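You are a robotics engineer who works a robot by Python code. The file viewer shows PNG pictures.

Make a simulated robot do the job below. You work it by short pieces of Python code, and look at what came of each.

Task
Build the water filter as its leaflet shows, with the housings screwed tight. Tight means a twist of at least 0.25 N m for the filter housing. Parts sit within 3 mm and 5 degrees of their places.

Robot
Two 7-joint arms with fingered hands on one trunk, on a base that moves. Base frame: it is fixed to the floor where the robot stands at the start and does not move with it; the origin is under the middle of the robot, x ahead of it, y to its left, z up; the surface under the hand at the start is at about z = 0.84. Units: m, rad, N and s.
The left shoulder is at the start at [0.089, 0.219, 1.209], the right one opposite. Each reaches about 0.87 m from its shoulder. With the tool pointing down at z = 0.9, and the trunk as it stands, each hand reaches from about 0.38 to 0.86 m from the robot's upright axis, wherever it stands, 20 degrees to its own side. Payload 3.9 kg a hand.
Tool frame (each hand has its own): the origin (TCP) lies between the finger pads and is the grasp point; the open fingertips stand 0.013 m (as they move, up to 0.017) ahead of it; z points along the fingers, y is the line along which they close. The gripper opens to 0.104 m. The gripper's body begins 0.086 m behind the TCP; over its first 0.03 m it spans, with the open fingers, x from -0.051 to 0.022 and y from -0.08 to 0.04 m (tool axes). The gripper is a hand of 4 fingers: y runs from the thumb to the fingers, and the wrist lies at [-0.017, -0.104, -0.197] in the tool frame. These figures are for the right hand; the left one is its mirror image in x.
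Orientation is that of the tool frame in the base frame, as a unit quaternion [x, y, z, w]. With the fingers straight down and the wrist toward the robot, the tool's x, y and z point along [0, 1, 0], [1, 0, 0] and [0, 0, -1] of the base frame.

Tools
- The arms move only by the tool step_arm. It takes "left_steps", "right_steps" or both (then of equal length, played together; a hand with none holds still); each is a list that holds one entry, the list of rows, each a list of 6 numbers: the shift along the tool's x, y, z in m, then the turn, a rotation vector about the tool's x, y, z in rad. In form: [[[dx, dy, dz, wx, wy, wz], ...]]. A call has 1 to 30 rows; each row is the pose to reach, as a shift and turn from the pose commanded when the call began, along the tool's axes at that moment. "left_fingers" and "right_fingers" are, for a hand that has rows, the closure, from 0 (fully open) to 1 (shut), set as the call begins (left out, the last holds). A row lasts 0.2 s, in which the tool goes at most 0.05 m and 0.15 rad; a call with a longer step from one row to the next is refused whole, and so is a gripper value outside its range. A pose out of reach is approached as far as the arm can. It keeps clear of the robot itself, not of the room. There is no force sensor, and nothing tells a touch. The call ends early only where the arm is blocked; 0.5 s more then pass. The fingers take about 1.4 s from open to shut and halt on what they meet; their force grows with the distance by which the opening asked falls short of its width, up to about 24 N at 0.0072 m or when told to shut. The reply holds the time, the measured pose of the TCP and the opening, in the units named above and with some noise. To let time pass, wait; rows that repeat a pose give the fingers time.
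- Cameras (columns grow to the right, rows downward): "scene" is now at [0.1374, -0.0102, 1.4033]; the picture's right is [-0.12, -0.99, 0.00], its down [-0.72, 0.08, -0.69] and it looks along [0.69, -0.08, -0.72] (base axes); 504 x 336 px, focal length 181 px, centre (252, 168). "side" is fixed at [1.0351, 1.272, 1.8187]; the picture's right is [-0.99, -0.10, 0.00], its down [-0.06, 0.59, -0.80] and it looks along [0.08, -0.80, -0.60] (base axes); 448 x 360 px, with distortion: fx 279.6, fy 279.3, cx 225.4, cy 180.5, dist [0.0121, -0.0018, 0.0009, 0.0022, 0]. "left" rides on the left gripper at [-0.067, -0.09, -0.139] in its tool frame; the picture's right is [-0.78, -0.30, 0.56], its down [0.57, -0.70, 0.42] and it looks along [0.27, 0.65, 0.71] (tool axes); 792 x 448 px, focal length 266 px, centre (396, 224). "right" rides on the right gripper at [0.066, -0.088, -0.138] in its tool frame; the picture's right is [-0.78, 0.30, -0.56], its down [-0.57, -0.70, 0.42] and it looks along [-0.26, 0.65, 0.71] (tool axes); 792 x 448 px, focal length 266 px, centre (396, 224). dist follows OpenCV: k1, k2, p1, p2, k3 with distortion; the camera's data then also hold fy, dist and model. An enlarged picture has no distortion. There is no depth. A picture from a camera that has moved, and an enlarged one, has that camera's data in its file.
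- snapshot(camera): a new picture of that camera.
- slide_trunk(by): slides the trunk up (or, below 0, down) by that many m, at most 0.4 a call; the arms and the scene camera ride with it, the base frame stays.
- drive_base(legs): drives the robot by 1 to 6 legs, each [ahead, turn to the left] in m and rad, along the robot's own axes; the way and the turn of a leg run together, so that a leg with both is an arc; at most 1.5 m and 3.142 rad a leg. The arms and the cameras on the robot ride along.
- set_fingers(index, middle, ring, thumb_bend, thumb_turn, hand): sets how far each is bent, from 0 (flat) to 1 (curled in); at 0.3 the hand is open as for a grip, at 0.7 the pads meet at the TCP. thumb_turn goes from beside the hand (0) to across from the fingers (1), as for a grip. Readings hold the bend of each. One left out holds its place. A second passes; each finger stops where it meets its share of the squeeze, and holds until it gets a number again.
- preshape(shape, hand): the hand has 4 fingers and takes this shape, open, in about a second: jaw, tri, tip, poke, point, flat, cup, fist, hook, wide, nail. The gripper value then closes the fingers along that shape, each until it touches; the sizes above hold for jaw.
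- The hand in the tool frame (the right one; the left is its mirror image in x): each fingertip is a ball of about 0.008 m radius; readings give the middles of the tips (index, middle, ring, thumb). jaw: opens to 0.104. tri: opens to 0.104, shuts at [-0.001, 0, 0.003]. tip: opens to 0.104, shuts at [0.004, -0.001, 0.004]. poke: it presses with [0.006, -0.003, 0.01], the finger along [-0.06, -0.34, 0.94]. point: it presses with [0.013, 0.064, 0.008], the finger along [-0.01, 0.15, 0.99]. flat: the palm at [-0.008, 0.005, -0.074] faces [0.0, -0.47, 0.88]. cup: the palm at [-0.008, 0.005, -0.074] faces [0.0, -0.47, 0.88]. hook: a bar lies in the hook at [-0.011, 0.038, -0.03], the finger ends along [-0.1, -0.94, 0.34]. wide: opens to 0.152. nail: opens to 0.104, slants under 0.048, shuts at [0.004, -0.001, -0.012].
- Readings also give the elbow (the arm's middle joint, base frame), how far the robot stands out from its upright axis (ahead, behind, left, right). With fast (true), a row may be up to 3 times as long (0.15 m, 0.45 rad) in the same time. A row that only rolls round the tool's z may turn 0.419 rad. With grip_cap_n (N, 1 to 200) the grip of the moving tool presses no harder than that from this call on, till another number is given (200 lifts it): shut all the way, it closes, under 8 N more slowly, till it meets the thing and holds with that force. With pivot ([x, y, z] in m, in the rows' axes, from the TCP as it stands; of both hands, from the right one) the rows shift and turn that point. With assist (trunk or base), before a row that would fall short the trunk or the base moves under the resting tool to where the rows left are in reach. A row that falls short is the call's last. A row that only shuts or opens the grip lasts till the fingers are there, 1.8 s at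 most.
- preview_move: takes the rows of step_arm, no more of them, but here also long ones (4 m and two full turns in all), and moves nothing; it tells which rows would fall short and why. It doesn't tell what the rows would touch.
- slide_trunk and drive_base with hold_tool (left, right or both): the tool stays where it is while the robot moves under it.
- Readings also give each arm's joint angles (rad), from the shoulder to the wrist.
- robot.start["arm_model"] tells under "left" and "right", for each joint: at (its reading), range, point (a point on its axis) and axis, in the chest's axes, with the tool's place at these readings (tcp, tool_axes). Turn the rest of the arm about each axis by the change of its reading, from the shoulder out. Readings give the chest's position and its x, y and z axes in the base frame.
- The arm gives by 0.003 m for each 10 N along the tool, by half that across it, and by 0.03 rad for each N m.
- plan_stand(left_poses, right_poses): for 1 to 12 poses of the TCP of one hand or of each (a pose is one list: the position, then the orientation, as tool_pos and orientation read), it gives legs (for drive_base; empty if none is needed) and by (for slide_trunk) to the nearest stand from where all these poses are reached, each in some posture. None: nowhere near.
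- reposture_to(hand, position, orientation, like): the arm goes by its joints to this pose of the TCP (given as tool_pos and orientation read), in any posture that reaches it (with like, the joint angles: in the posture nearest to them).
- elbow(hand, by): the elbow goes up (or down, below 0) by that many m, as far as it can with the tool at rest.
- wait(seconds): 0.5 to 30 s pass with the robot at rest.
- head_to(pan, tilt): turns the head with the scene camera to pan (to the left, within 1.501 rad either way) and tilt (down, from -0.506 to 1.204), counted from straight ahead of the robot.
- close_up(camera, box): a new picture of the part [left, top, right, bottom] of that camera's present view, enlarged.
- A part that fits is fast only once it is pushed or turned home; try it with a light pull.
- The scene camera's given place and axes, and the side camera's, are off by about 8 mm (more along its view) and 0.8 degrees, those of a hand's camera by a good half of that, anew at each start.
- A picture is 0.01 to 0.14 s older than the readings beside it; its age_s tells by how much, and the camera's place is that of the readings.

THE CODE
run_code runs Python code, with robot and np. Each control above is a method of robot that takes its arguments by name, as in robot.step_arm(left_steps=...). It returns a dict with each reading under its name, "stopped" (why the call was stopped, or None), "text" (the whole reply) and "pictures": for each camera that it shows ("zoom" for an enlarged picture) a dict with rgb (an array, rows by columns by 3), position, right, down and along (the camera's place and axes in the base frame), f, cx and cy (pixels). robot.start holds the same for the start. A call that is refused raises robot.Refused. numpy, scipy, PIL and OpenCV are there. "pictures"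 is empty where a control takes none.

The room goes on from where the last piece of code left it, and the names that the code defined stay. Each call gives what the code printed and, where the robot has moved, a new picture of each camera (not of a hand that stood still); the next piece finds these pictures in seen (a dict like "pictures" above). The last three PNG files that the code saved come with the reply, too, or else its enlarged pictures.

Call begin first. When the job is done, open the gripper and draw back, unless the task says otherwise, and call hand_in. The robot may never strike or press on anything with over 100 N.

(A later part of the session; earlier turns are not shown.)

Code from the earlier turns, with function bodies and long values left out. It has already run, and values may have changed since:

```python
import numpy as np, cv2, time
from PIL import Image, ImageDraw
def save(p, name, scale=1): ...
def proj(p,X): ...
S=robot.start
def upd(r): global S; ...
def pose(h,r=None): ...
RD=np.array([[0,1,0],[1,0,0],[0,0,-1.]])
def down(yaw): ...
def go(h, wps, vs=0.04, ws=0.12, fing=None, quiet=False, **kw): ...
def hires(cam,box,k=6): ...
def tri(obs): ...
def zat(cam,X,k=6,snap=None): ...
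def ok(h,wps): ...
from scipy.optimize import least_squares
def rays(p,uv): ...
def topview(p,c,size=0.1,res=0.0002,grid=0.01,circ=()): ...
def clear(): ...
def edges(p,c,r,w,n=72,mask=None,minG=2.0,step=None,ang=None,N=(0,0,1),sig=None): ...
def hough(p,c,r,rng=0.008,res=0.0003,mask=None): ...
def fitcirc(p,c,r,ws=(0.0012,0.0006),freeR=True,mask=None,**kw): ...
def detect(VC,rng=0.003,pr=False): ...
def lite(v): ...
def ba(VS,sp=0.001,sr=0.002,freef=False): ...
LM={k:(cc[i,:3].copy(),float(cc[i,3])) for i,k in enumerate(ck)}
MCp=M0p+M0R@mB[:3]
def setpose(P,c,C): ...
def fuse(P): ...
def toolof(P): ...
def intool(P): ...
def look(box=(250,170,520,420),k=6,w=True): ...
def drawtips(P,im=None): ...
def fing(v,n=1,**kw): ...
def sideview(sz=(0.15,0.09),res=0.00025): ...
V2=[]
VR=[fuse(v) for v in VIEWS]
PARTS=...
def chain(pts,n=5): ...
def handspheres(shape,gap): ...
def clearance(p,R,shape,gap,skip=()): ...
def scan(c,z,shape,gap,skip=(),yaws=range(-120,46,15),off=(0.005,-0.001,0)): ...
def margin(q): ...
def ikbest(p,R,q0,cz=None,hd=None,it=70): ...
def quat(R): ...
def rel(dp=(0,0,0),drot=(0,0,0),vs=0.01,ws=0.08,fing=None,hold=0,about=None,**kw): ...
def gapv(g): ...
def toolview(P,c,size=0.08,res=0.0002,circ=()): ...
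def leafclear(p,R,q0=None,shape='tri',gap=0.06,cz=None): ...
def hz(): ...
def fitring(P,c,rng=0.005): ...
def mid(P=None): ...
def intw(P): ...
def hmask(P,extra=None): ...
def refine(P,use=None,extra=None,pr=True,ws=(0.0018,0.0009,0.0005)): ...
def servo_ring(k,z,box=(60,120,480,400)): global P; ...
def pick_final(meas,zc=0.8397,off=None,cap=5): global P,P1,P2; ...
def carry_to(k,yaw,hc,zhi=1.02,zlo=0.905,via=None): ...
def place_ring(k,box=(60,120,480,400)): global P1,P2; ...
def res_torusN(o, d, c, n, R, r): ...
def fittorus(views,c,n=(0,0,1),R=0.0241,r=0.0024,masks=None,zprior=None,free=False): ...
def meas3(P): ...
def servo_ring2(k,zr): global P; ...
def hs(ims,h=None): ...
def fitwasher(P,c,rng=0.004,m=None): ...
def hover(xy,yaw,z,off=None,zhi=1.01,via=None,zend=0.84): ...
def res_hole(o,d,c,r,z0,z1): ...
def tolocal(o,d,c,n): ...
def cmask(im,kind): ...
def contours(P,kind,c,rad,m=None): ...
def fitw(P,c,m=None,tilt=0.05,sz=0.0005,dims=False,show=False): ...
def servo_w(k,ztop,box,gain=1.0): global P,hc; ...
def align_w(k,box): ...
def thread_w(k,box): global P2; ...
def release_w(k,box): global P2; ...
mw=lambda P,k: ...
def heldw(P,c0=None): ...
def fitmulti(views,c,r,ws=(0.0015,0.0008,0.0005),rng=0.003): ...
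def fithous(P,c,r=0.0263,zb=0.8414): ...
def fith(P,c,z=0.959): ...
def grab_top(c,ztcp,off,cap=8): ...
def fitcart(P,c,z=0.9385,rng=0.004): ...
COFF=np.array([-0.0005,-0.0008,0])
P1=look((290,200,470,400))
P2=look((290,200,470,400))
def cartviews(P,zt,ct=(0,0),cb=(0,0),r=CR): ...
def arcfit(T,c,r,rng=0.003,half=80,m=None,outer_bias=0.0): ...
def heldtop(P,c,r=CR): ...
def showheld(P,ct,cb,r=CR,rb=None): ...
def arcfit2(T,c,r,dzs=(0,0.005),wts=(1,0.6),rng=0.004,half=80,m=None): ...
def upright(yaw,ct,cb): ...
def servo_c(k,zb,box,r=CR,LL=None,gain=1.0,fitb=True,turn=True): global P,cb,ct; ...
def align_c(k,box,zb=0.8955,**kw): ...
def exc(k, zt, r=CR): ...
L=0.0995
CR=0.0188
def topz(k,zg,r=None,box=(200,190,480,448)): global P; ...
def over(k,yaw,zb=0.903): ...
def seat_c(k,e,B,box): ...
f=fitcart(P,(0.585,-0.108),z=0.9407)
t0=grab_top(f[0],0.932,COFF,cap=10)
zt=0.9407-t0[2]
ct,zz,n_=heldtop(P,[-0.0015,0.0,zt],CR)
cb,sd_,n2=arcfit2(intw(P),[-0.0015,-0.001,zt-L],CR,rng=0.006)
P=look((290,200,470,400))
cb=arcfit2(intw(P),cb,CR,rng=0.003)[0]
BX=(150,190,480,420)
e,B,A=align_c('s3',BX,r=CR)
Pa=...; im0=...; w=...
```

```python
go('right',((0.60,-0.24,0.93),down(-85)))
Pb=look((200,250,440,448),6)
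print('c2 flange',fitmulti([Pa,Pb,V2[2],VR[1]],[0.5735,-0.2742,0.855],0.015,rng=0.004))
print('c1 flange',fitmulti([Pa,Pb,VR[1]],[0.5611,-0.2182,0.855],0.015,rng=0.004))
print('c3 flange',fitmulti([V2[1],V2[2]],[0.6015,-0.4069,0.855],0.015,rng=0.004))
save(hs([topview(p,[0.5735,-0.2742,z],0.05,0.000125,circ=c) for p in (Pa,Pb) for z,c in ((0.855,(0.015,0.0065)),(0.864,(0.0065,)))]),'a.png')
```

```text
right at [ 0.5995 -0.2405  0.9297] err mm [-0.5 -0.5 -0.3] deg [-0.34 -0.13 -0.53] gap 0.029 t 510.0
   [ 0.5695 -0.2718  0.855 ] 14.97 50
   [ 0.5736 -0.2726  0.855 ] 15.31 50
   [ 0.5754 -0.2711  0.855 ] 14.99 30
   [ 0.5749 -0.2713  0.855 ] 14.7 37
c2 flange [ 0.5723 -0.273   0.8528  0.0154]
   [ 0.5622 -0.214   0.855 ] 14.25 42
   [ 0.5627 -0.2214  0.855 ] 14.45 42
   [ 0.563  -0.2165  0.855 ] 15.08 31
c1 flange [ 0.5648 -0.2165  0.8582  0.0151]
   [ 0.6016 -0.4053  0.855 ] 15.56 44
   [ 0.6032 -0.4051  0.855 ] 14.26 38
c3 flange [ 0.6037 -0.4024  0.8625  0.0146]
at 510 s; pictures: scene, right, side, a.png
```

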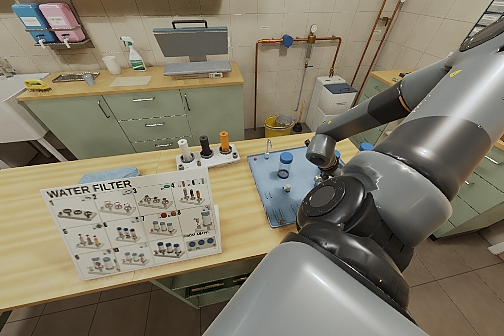

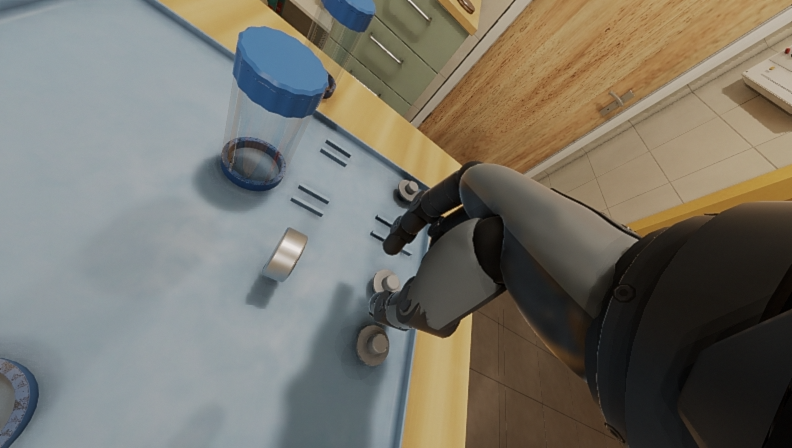

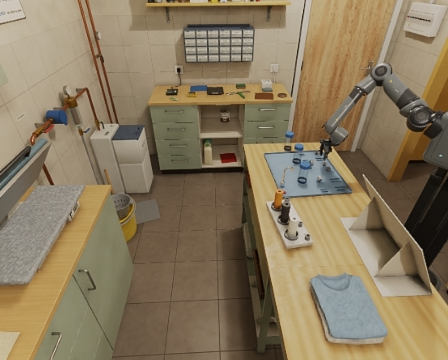

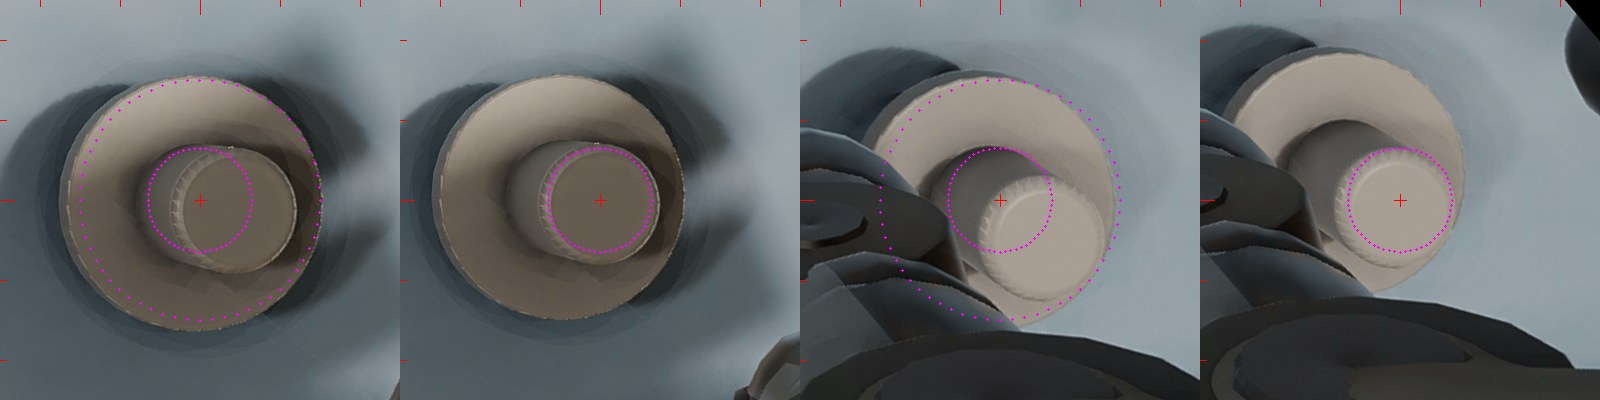

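```python
FR=0.0158
CP={}
CP['c2']=fitmulti([Pa,Pb,V2[2],VR[1]],[0.573,-0.273,0.855],FR,rng=0.002,ws=(0.0008,0.0005))
CP['c1']=fitmulti([Pa,Pb,VR[1]],[0.5615,-0.217,0.855],FR,rng=0.003,ws=(0.0008,0.0005))
CP['c3']=fitmulti([V2[1],V2[2]],[0.6015,-0.4055,0.855],FR,rng=0.002,ws=(0.0008,0.0005))
print(CP)
for k in CP: PARTS[k]=[*CP[k][:2],0.007,0.865]; PARTS[k+'f']=[*CP[k][:2],0.016,0.855]
for i,s in enumerate(np.linspace(0,1,60)):
    PARTS['rim%d'%i]=[*(np.array([0.478,-0.004])+s*np.array([0.088,-0.436])),0.002,0.852]
    if i<30: PARTS['rimR%d'%i]=[*(np.array([0.566,-0.44])+s*np.array([0.36,0.073])),0.002,0.852]
for k in CP: print(k,end=' '); scan(CP[k],0.858,'tri',0.042,skip=(k,k+'f'),off=(0,0,0),yaws=range(-105,-14,10))
save(hs([topview(V2[2],[0.59,-0.38,0.851],0.16,0.0004),topview(Pa,[0.55,-0.24,0.851],0.16,0.0004)]),'a.png')
```

```text
[ 0.573  -0.2736  0.855 ] 15.95 72
   [ 0.5729 -0.2728  0.855 ] 15.93 59
   [ 0.5733 -0.2738  0.855 ] 15.89 67
   [ 0.5733 -0.2746  0.855 ] 15.94 66
   [ 0.5608 -0.2176  0.855 ] 15.92 68
   [ 0.5608 -0.2169  0.855 ] 15.98 67
   [ 0.5611 -0.2188  0.855 ] 15.95 58
   [ 0.6011 -0.4064  0.855 ] 15.79 59
   [ 0.6022 -0.4065  0.855 ] 15.74 71
{'c2': array([ 0.5732, -0.2736,  0.8553,  0.0159]), 'c1': array([ 0.5614, -0.2171,  0.8567,  0.0159]), 'c3': array([ 0.6024, -0.4047,  0.8594,  0.0156])}
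c2 -105:6rim41 -95:5c1f -85:3c1f -75:2c1f -65:4c1f -55:7c1f -45:11c1f -35:9rim35 -25:6rim35 -15:3rim36
c1 -105:0c2f -95:0c2f -85:0c2f -75:1c2f -65:0c2f -55:0c2f -45:1c2f -35:5c2f -25:5rim28 -15:3rim28
c3 -105:-6rimR6 -95:-6rimR4 -85:-6rimR8 -75:-6rimR9 -65:-6rimR10 -55:-6rimR7 -45:-6rimR8 -35:-6rimR9 -25:-6rimR10 -15:-5rimR10
at 510 s; pictures: a.png
```

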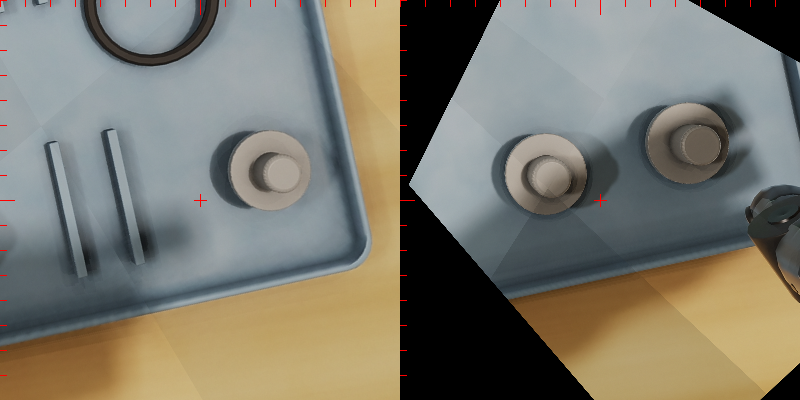

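```python
FR=0.0159; ZF=0.8553
def fitcap(P,c,z=ZF,rng=0.003):
    m=hmask(P); c1=hough(P,[c[0],c[1],z],FR,rng)[0]; f=fitcirc(P,c1,FR,mask=m,ws=(0.0007,0.0004),freeR=False,n=120); return f[0],len(f[2])
upd(robot.preshape(shape='tri',hand='right')); fing(gapv(0.042),1)
KOFF=np.array([-0.0005,-0.001,0])
hover(CP['c2'],-47,0.885,off=KOFF,zhi=0.93,zend=0.858)
P=look((310,210,450,360)); f=fitcap(P,CP['c2']); print(f,P['tips'])
def grab_cap(c,off,cap=6,z=0.858):
    global P,P1,P2
    t,R=toolof(P); d=np.array([c[0],c[1],0.869])-R@off-t; rel(d,vs=0.008)
    P=look((310,210,450,360)); c=fitcap(P,c)[0]; t,R=toolof(P); d=np.array([c[0],c[1],z])-R@off-t; print('d',d*1000)
    rel([d[0]*0.8,d[1]*0.8,d[2]],vs=0.005)
    P=look((310,210,450,360)); c=fitcap(P,c)[0]; t,R=toolof(P); d=np.array([c[0],c[1],z])-R@off-t; print('d',d*1000)
    if np.abs(d).max()>0.001: rel(d*0.7); P=look((310,210,450,360)); c=fitcap(P,c)[0]; t,R=toolof(P); d=np.array([c[0],c[1],z])-R@off-t; print('d',d*1000)
    fing(1.0,3,grip_cap_n=cap); print(S['right_finger_gap'],S['right_fingertips'])
    P1=look((330,210,450,350)); t0=toolof(P1)[0]
    rel([0,0,0.012],vs=0.003); rel([0,0,0.02],vs=0.007); P2=look((330,210,450,350)); print(S['right_finger_gap'],t0,toolof(P2)[0])
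    save(hs([drawtips(P1),drawtips(P2)],450),'a.png'); return t0
t0=grab_cap(f[0],KOFF)
```

```text
elbow [ 0.411 -0.252  1.414] leaf 0.390 q [0.637, 2.265, -1.831, 2.135, -2.545, 0.681, -0.688]
(array([ 0.5727, -0.2729,  0.8553]), 73) [[ 0.0093  0.0283  0.0039]
 [-0.0114  0.0289  0.0035]
 [-0.0297 -0.0069 -0.0544]
 [-0.0001 -0.0292  0.0034]]
d [  0.8377  -0.8468 -12.2205]
d [-0.4017 -0.0354 -0.3866]
0.0185 [[0.008, 0.014, 0.0036], [-0.0108, 0.0151, 0.0027], [-0.0301, -0.0075, -0.0605], [0.0001, -0.0162, 0.0015]]
0.0129 [ 0.5743 -0.2739  0.8586] [ 0.5731 -0.2758  0.8908]
at 524 s; pictures: scene, right, side, a.png
```

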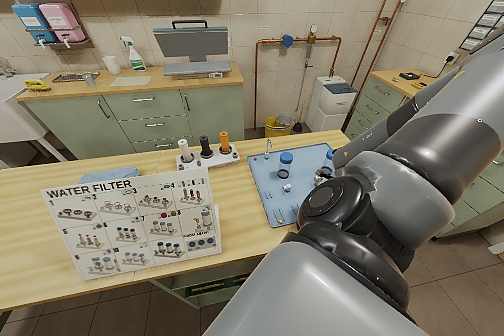

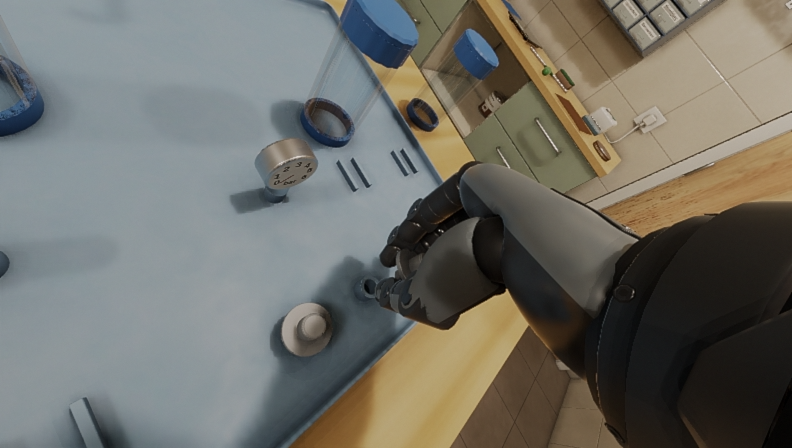

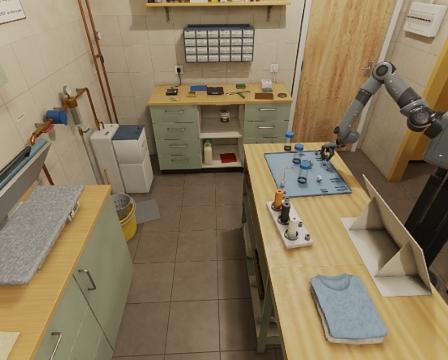

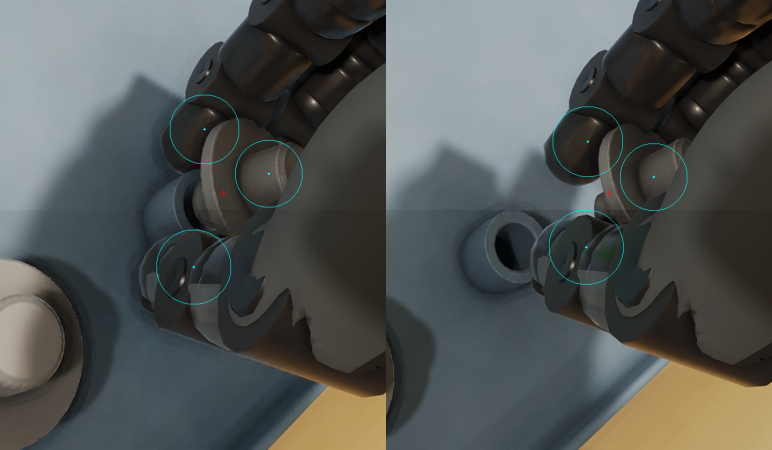

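```python
print(S['right_fingertips'],S['right_finger_gap'])
t,R=pose('right')
a=zat('side',t,12)
Pz=hires('right',[350,215,450,325],8)
save(hs([a['rgb'],Pz['rgb'],P1['rgb']],700),'a.png')
```

```text
[[0.0075, 0.0105, 0.0035], [-0.0107, 0.0126, 0.003], [-0.0305, -0.0066, -0.0597], [0.0001, -0.0131, 0.0017]] 0.0129
at 524 s; pictures: none, as the robot has not moved
```

View /workdir/runs/start0/a.png

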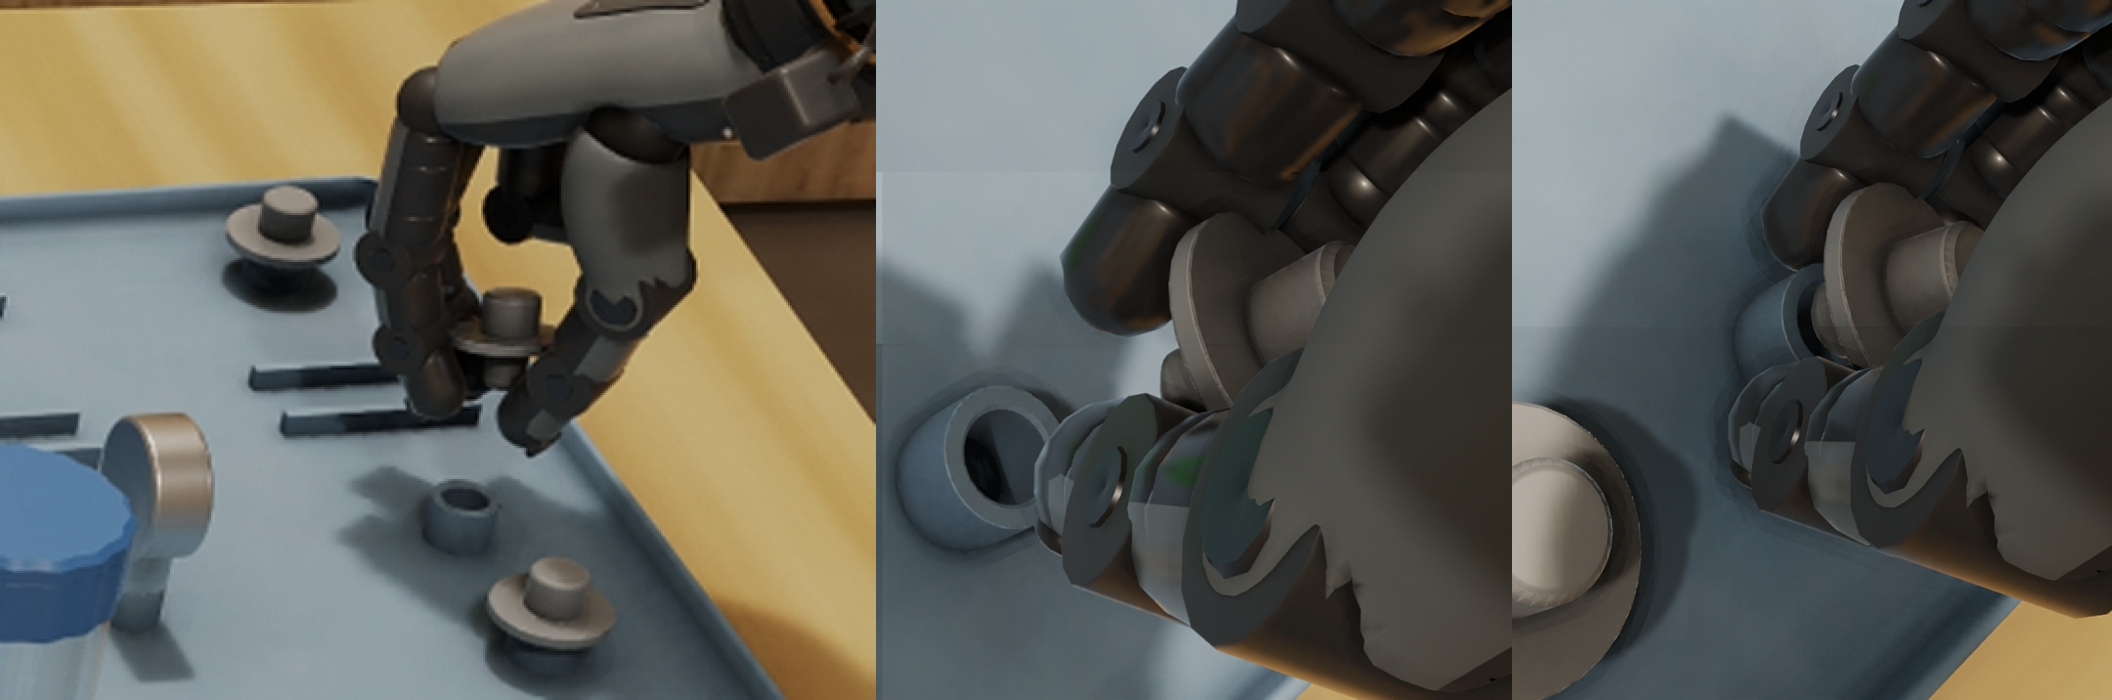

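```python
Pz=look((375,230,435,310),12)
im=Pz['rgb'].copy()
im=np.clip((im/255.)**0.7*300,0,255).astype(np.uint8)
for u in range(0,im.shape[1],100): cv2.line(im,(u,0),(u,10),(255,0,0)); cv2.putText(im,str(u),(u+2,22),0,0.4,(255,0,0))
for v in range(0,im.shape[0],100): cv2.line(im,(0,v),(10,v),(255,0,0)); cv2.putText(im,str(v),(12,v+4),0,0.4,(255,0,0))
save(im,'a.png'); print(Pz['tips'],Pz['gap'],Pz['f'],Pz['cx'],Pz['cy'])
```

```text
[[ 0.0075  0.0105  0.0035]
 [-0.0107  0.0126  0.003 ]
 [-0.0305 -0.0066 -0.0597]
 [ 0.0001 -0.0131  0.0017]] 0.0129 3194.5 252 -72
at 525 s; pictures: scene, side, a.png
```

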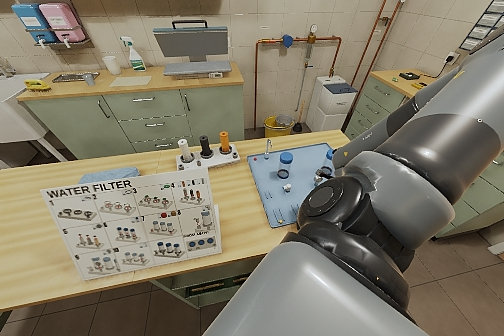

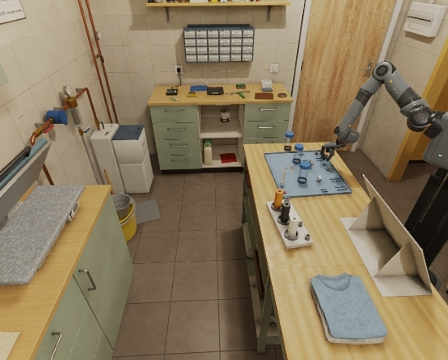

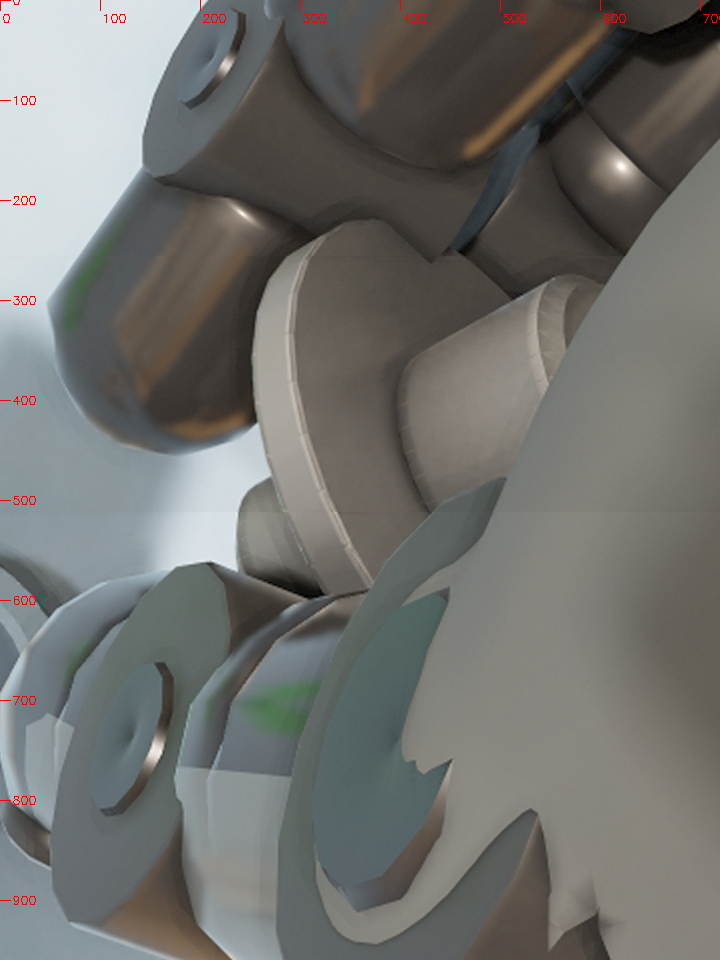

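```python
T=intw(Pz)
def circres(T,uv,c,n,z,r):
    o,d=tolocal(*rays(T,uv),c,n); Q=o+d*((z-o[2])/d[:,2])[:,None]; 
    u=Q[:,:2]/np.linalg.norm(Q[:,:2],axis=1)[:,None]; Cp=np.c_[u*r,np.full(len(u),z)]
    tn=np.c_[-u[:,1],u[:,0],0*u[:,0]]; m=np.cross(tn,d); m/=np.linalg.norm(m,axis=1)[:,None]
    return ((Cp-o)*m).sum(1)*1000
A1=np.array([(375,220),(345,222),(312,247),(297,295),(296,370),(310,445),(335,510),(372,585),(470,265),(510,298)],float)
A2=np.array([(265,285),(252,340),(256,410),(275,485),(300,550),(322,595)],float)
A3=np.array([(405,362),(398,405),(405,455),(430,510)],float)
A4=np.array([(545,283),(533,325),(536,372)],float)
A5=np.array([(245,495),(237,530),(243,565)],float)
def f(x):
    c,n=x[:3],x[3:5]
    return np.r_[circres(T,A1,c,n,0,FR),circres(T,A2,c,n,-x[5],FR),circres(T,A3,c,n,0,0.007),circres(T,A4,c,n,x[6],0.007),circres(T,A5,c,n,-x[7],0.0045),(x[2]-0.012)*30]
s=least_squares(f,[0,-0.003,0.013,0,-0.25,0.003,0.009,0.014],x_scale=[.001]*3+[.02]*2+[.001]*3); print(s.x,s.fun.round(2))
print(np.sqrt(np.diag(np.linalg.inv(s.jac.T@s.jac)))*0.15)
Ph=look((330,240,420,330),8)
save(hs([topview(Ph,[0.5727,-0.2732,z],0.04,0.0001,circ=(0.0085,0.006)) for z in (0.852,0.8414)]),'a.png')
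```

```text
[ 0.0049 -0.0083  0.0046  0.2652 -0.1895  0.0031  0.0099  0.0144] [-0.19 -0.02  0.09 -0.09 -0.09  0.03  0.01  0.18 -0.17  0.11 -0.01 -0.03 -0.06 -0.07  0.02  0.14  0.15 -0.18 -0.08 -0.07  0.22 -0.12  0.09  0.1  -0.05  0.02
 -0.22]
[0.0013 0.0008 0.0016 0.008  0.0096 0.0001 0.0002 0.0003]
at 525 s; pictures: scene, side, a.png
```

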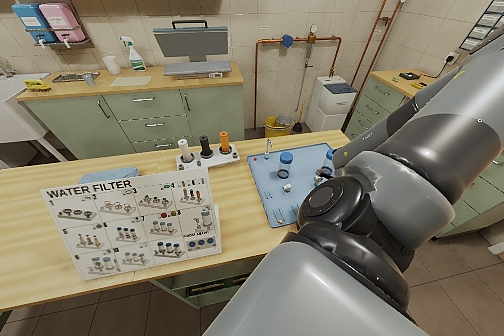

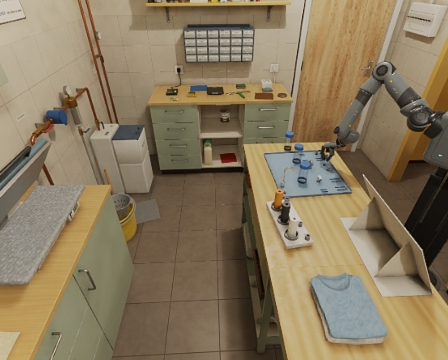

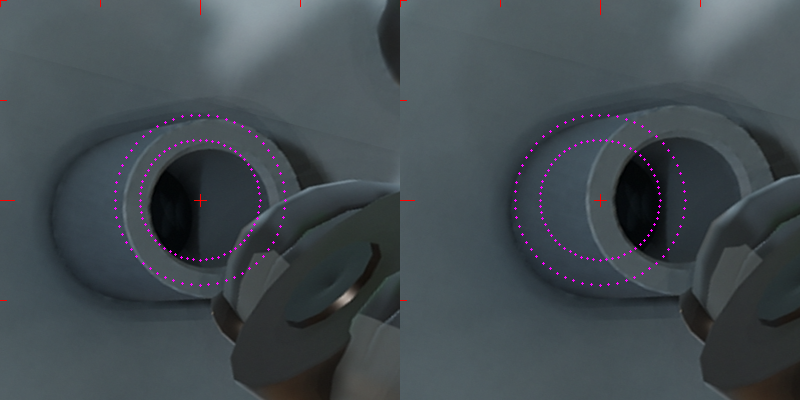

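```python
HOLD=np.array([0.5722,-0.2735,0.8535]); ZF=0.8566
k_=a['rgb'].shape[0]/700
refs=[((465,493),HOLD),((290,198),[0.6015,-0.4060,0.8666]),((560,570),[0.561,-0.2172,0.8666])]
dd=[np.array(uv)*k_-proj(a,X)[0] for uv,X in refs]; print(dd); dd=np.mean(dd,0)
t,R=toolof(Pz)
n=np.array([s.x[3],s.x[4],1]); n/=np.linalg.norm(n)
kn=t+R@RD@(s.x[:3]+n*0.0105); tipc=t+R@RD@(s.x[:3]-n*0.0144)
for X,uv in ((kn,(512,297)),):
    u=proj(Pz,X)[0]; Y,e=tri([(Pz,*u),(a,*(np.array(uv)*k_-dd))]); print(Y,e,RD@R.T@(Y-t),'flange',RD@R.T@(Y-t)-n*0.0105)
# visible fingertip balls against the reported middles
def ballfit(P,c0,ang,r=0.0073):
    T=intool(P); N=MCp-c0; uv=edges(T,c0,r,0.003,N=N,n=60,minG=8)
    u0=proj(T,c0)[0]; an=np.degrees(np.arctan2(*(uv-u0).T[::-1]))%360; uv=uv[(an>ang[0])&(an<ang[1])]
    o,d=rays(T,uv); f=lambda x: np.r_[(np.linalg.norm(np.cross(c0+x[:3]-o,d),axis=1)-x[3])*1000,x[:3]@N*1e4]
    s=least_squares(f,[0,0,0,r],loss='cauchy',f_scale=0.15,x_scale=0.001); return s.x,len(uv),np.abs(s.fun).mean()
x,n_,e=ballfit(Ph,Pz['tips'][0]+[0,0,0.002],(30,170)); print('index',x+[0,0,0.002,0],n_,e)
save(np.zeros((8,8,3)),'a.png')
```

```text
[array([23.1052,  9.4183]), array([24.2597,  9.2531]), array([24.7051,  9.7191])]
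[ 0.5703 -0.2831  0.91  ] [np.float64(0.00021264295719175368), np.float64(0.0002126429571916554)] [ 0.0034 -0.0072  0.0193] flange [ 0.0008 -0.0053  0.0093]
index [ 0.0001 -0.0018  0.0033  0.0074] 23 0.37047141345925855
at 525 s; pictures: a.png
```

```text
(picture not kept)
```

```python
stem=np.array([-0.0028,-0.0027,-0.0044])
t,R=hz(); d=HOLD+[0,0,0.0085]-(t+R@RD@stem); rel(d,vs=0.006)
t,R=hz(); d=HOLD+[0,0,0.0085]-(t+R@RD@stem); print(d); rel(d*0.7)
def peek():
    p=look((360,230,440,320),8); z=zat('side',pose('right')[0],20)
    print(toolof(p)[0],p['gap'],p['tips'][[0,1,3]].tolist())
    return p,hs([np.clip((p['rgb']/255.)**0.7*280,0,255).astype(np.uint8),z['rgb']],450)
pA,iA=peek()
fing(gapv(0.0165),1)
pB,iB=peek()
save(np.vstack([iA,iB]),'a.png')
```

```text
[-0.0003 -0.0003 -0.0001]
[ 0.5763 -0.2733  0.8667] 0.0097 [[0.0082, 0.0105, 0.0041], [-0.0118, 0.0115, 0.0032], [-0.0003, -0.0125, 0.0022]]
[ 0.5763 -0.2734  0.8665] 0.015 [[0.0083, 0.0162, 0.0036], [-0.0111, 0.0153, 0.0037], [0.0001, -0.0182, 0.0027]]
at 530 s; pictures: scene, right, side, a.png
```

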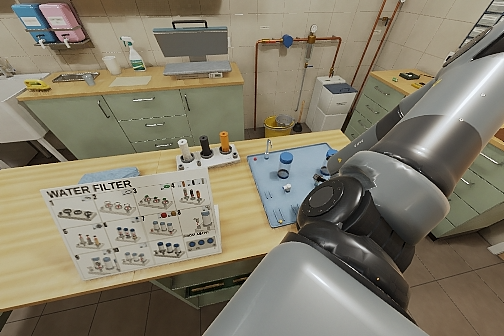

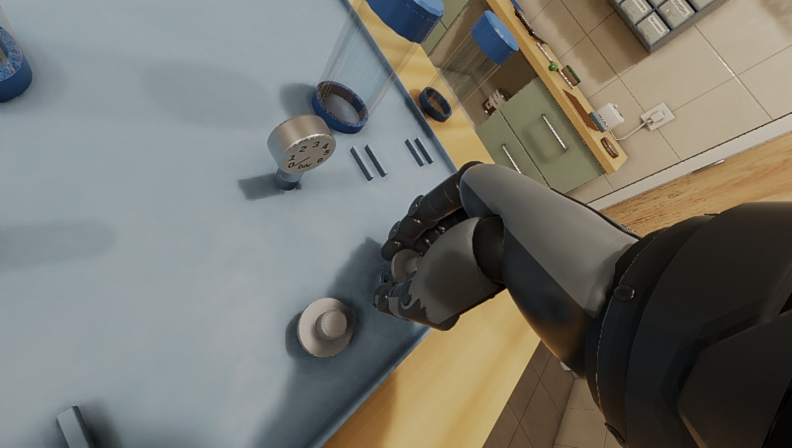

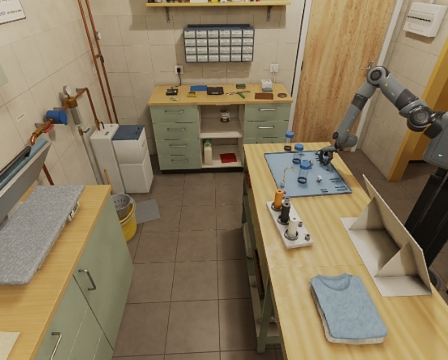

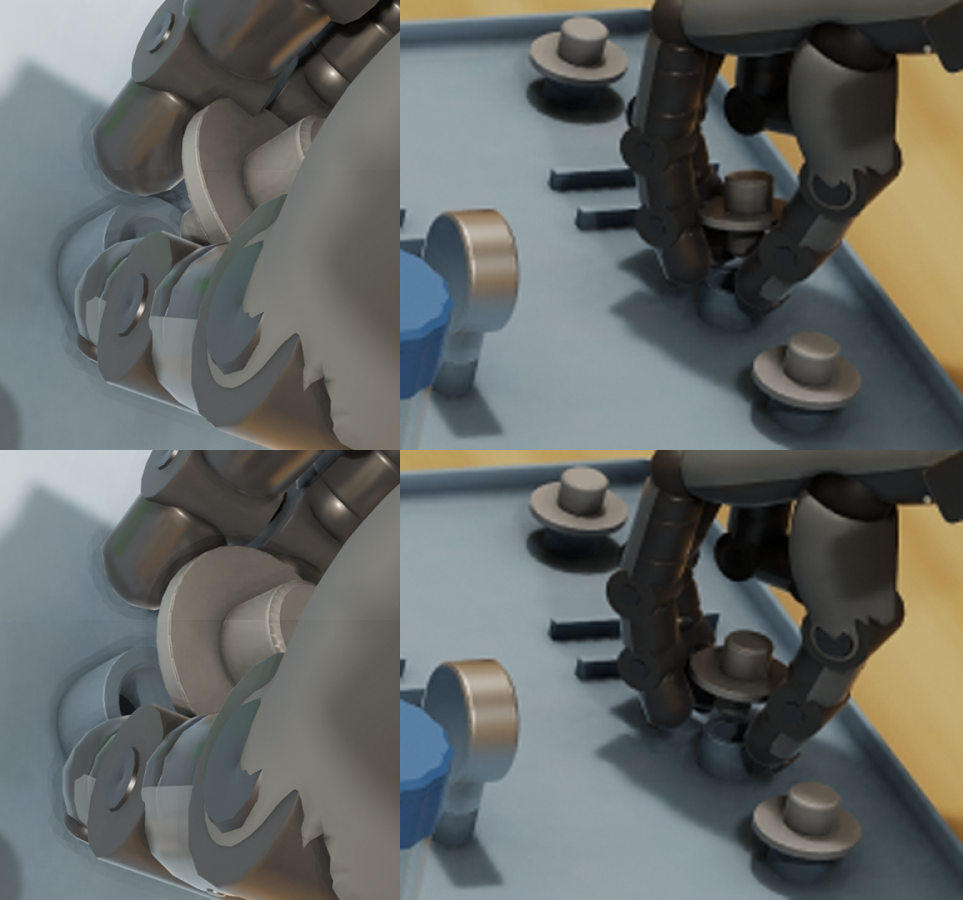

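```python
def gridimg(p):
    im=np.ascontiguousarray(np.clip((p['rgb']/255.)**0.7*300,0,255).astype(np.uint8))
    for u in range(0,im.shape[1],100): cv2.line(im,(u,0),(u,10),(255,0,0)); cv2.putText(im,str(u),(u+2,22),0,0.4,(255,0,0))
    for v in range(0,im.shape[0],100): cv2.line(im,(0,v),(10,v),(255,0,0)); cv2.putText(im,str(v),(12,v+4),0,0.4,(255,0,0))
    return im
z=zat('side',pose('right')[0],20)
save(np.hstack([gridimg(pB),cv2.resize(gridimg(z),(896,720))]),'a.png'); print(z['rgb'].shape)
```

```text
(358, 448, 3)
at 530 s; pictures: a.png
```

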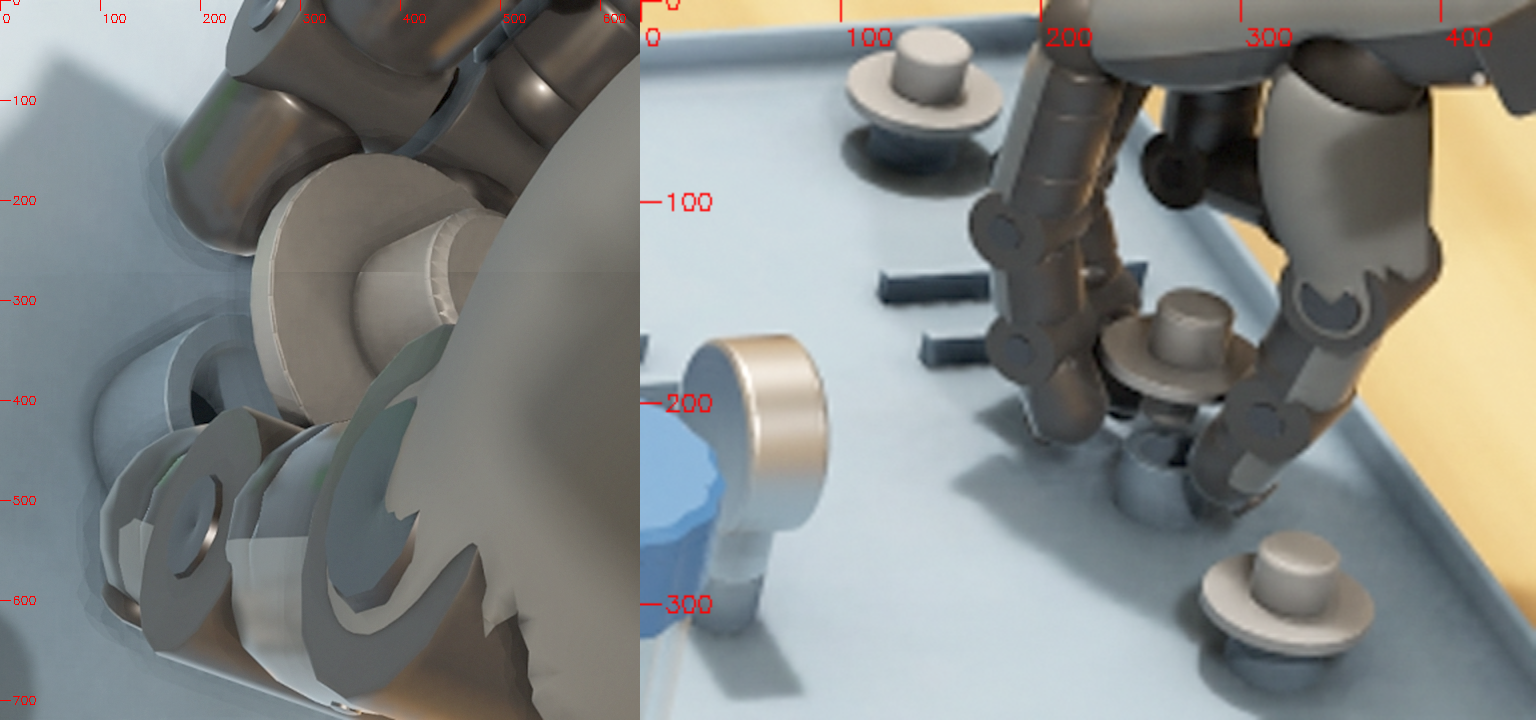

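```python
sx=lambda u,v: np.array([(u-640)/2,v*358/720])
refs=[((1163,443),HOLD),((935,47),[0.6015,-0.4060,0.8666]),((1300,551),[0.561,-0.2172,0.8666])]
dd=[sx(*uv)-proj(z,X)[0] for uv,X in refs]; print(dd); dd=np.mean(dd,0)
A1=np.array([(475,185),(420,161),(380,153),(340,158),(308,178),(284,213),(272,262),(274,315),(288,370),(308,420)],float)
A2=np.array([(262,232),(251,285),(256,345),(275,405)],float)
A3=np.array([(365,262),(354,298),(358,335),(374,372)],float)
A4=np.array([(448,218),(431,245),(429,280),(437,318)],float)
def f(x):
    c,n=x[:3],x[3:5]; nn=np.array([*n,1]); nn/=np.linalg.norm(nn)
    return np.r_[circres(pB,A1,c,n,0,FR),circres(pB,A2,c,n,-0.003,FR),circres(pB,A3,c,n,0,0.007),circres(pB,A4,c,n,0.0093,0.007),(proj(z,c+nn*0.0101)[0]+dd-sx(1197,309))*0.4]
s=least_squares(f,[0.573,-0.276,0.872,0,-0.1],x_scale=[.001]*3+[.02]*2); print(s.x,s.fun.round(2))
nn=np.array([*s.x[3:5],1]); nn/=np.linalg.norm(nn); tipc=s.x[:3]-nn*0.0144
hh=arcfit(pB,[*HOLD[:2],0.8414],0.0087,rng=0.002,half=50); print('stem tip',tipc,'holder',HOLD,hh)
save(topview(pB,HOLD,0.04,0.0001,circ=(0.0087,0.006)),'a.png')
```

```text
[array([27.4114, 12.1863]), array([33.2058, 14.4355]), array([33.8225, 14.2456])]
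[ 0.5726 -0.2794  0.8721 -0.0406 -0.0413] [ 0.49 -0.28 -0.28 -0.04  0.11  0.13  0.   -0.15 -0.23  0.04 -0.1  -0.14 -0.2  -0.12  0.35  0.16  0.08  0.15  0.35  0.1  -0.14 -0.08 -0.39 -0.4 ]
stem tip [ 0.5732 -0.2788  0.8577] holder [ 0.5722 -0.2735  0.8535] (array([ 0.5722, -0.2728,  0.8414]), 0.16942478743404168, 41)
at 530 s; pictures: a.png
```

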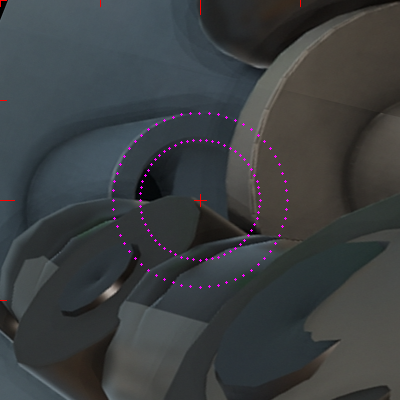

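```python
rel([-0.0005,0.0025,0.0005])
fing(gapv(0.020),1)
pA,iA=peek()
z=zat('side',pose('right')[0],20)
save(np.hstack([gridimg(pA),cv2.resize(gridimg(z),(896,720))]),'a.png')
```

```text
[ 0.5759 -0.2714  0.8667] 0.017 [[0.0079, 0.0167, 0.0044], [-0.0114, 0.0178, 0.0044], [-0.0007, -0.0182, 0.0027]]
at 532 s; pictures: scene, side, a.png
```

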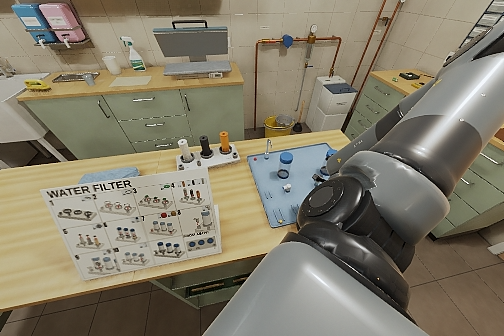

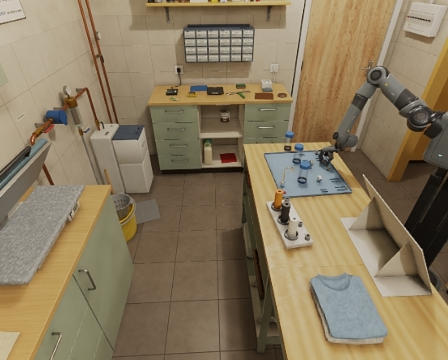

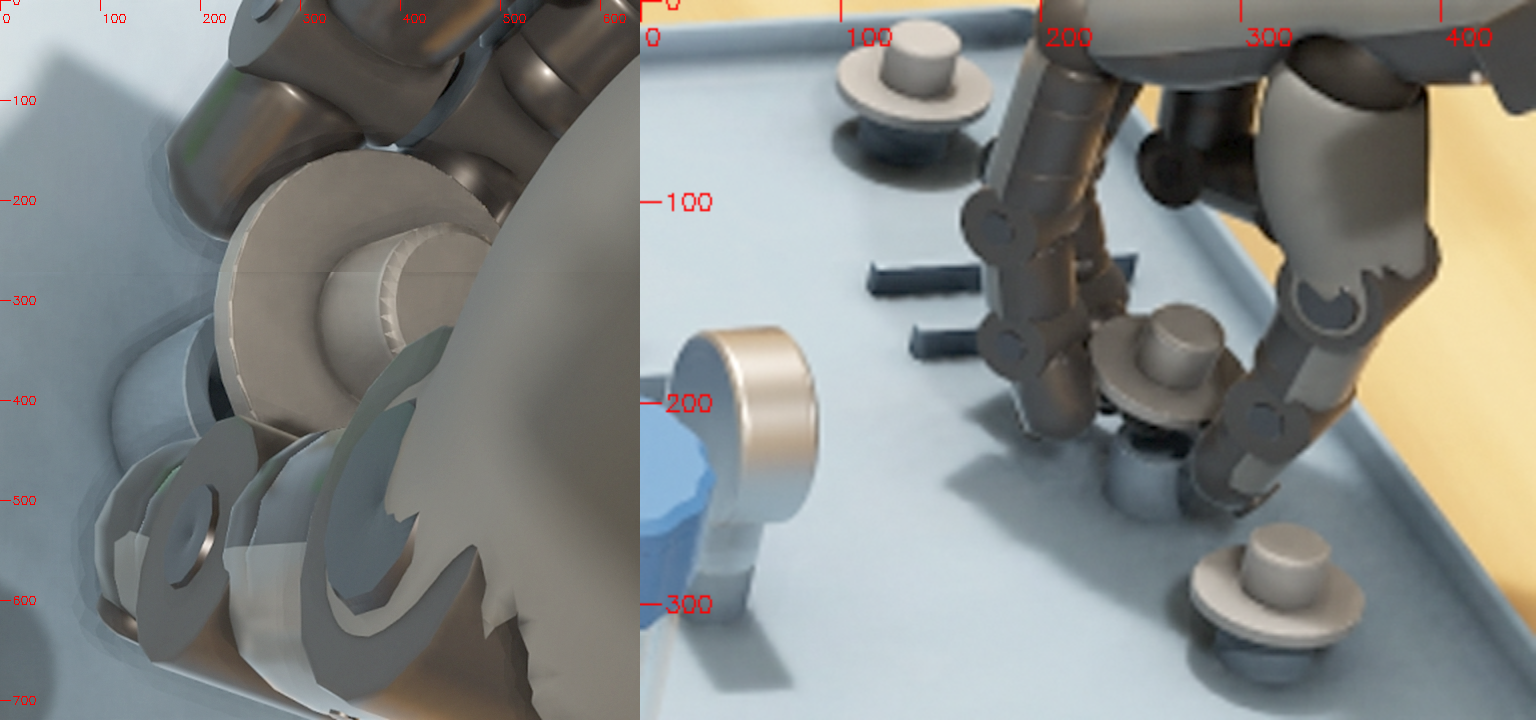

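```python
refs=[((925,40),[0.6015,-0.4060,0.8666]),((1290,543),[0.561,-0.2172,0.8666])]
dd=[sx(*uv)-proj(z,X)[0] for uv,X in refs]; dd=np.mean(dd,0)
A1=np.array([(490,205),(460,176),(415,154),(375,149),(335,156),(295,175),(262,206),(238,255),(228,310),(235,365),(256,412)],float)
A3=np.array([(335,268),(320,305),(323,350),(345,390)],float)
A4=np.array([(410,236),(388,260),(378,295),(382,335),(392,355)],float)
def capfit(p,x0,side=None,w=0.4):
    def f(x):
        c,n=x[:3],x[3:5]; nn=np.array([*n,1]); nn/=np.linalg.norm(nn)
        return np.r_[circres(p,A1,c,n,0,FR),circres(p,A3,c,n,0,0.007),circres(p,A4,c,n,0.0093,0.007),(proj(z,c+nn*0.0101)[0]+dd-side)*w]
    s=least_squares(f,x0,x_scale=[.001]*3+[.02]*2); nn=np.array([*s.x[3:5],1]); nn/=np.linalg.norm(nn)
    print(s.x,'tip',s.x[:3]-nn*0.0144,s.fun.round(1)); return s.x,nn
capfit(pA,[0.573,-0.276,0.872,0,0.1],sx(1185,327))
capfit(pA,[0.573,-0.276,0.872,0,0.1],sx(1185,327),0.01)
save(topview(pA,HOLD,0.04,0.0001,circ=(0.0087,0.006)),'a.png')
```

```text
[ 0.5734 -0.2785  0.8675 -0.1193  0.1583] tip [ 0.5751 -0.2807  0.8534] [ 0.2  0.2  0.1 -0.1 -0.3 -0.2 -0.  -0.   0.1  0.1 -0.2  0.2  0.2  0.3  0.5 -0.1 -0.1 -0.1  0.  -0.   0.4  0.4]
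[ 0.5732 -0.2778  0.8682 -0.1305  0.1581] tip [ 0.5751 -0.28    0.8541] [ 0.1  0.2  0.1 -0.1 -0.3 -0.2 -0.  -0.   0.1 -0.  -0.3  0.3  0.2  0.2  0.4  0.1  0.  -0.1 -0.  -0.1  0.   0. ]
at 532 s; pictures: a.png
```

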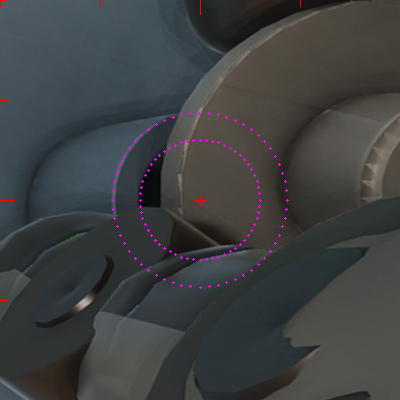

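```python
rel([-0.0014,0.0024,0.0])
fing(gapv(0.0235),1)
pA,iA=peek()
z=zat('side',pose('right')[0],20)
save(np.hstack([gridimg(pA),cv2.resize(gridimg(z),(896,720))]),'a.png')
```

```text
[ 0.5745 -0.2689  0.8659] 0.0204 [[0.0078, 0.0186, 0.0038], [-0.011, 0.0203, 0.0034], [-0.0006, -0.02, 0.0033]]
at 534 s; pictures: scene, right, side, a.png
```

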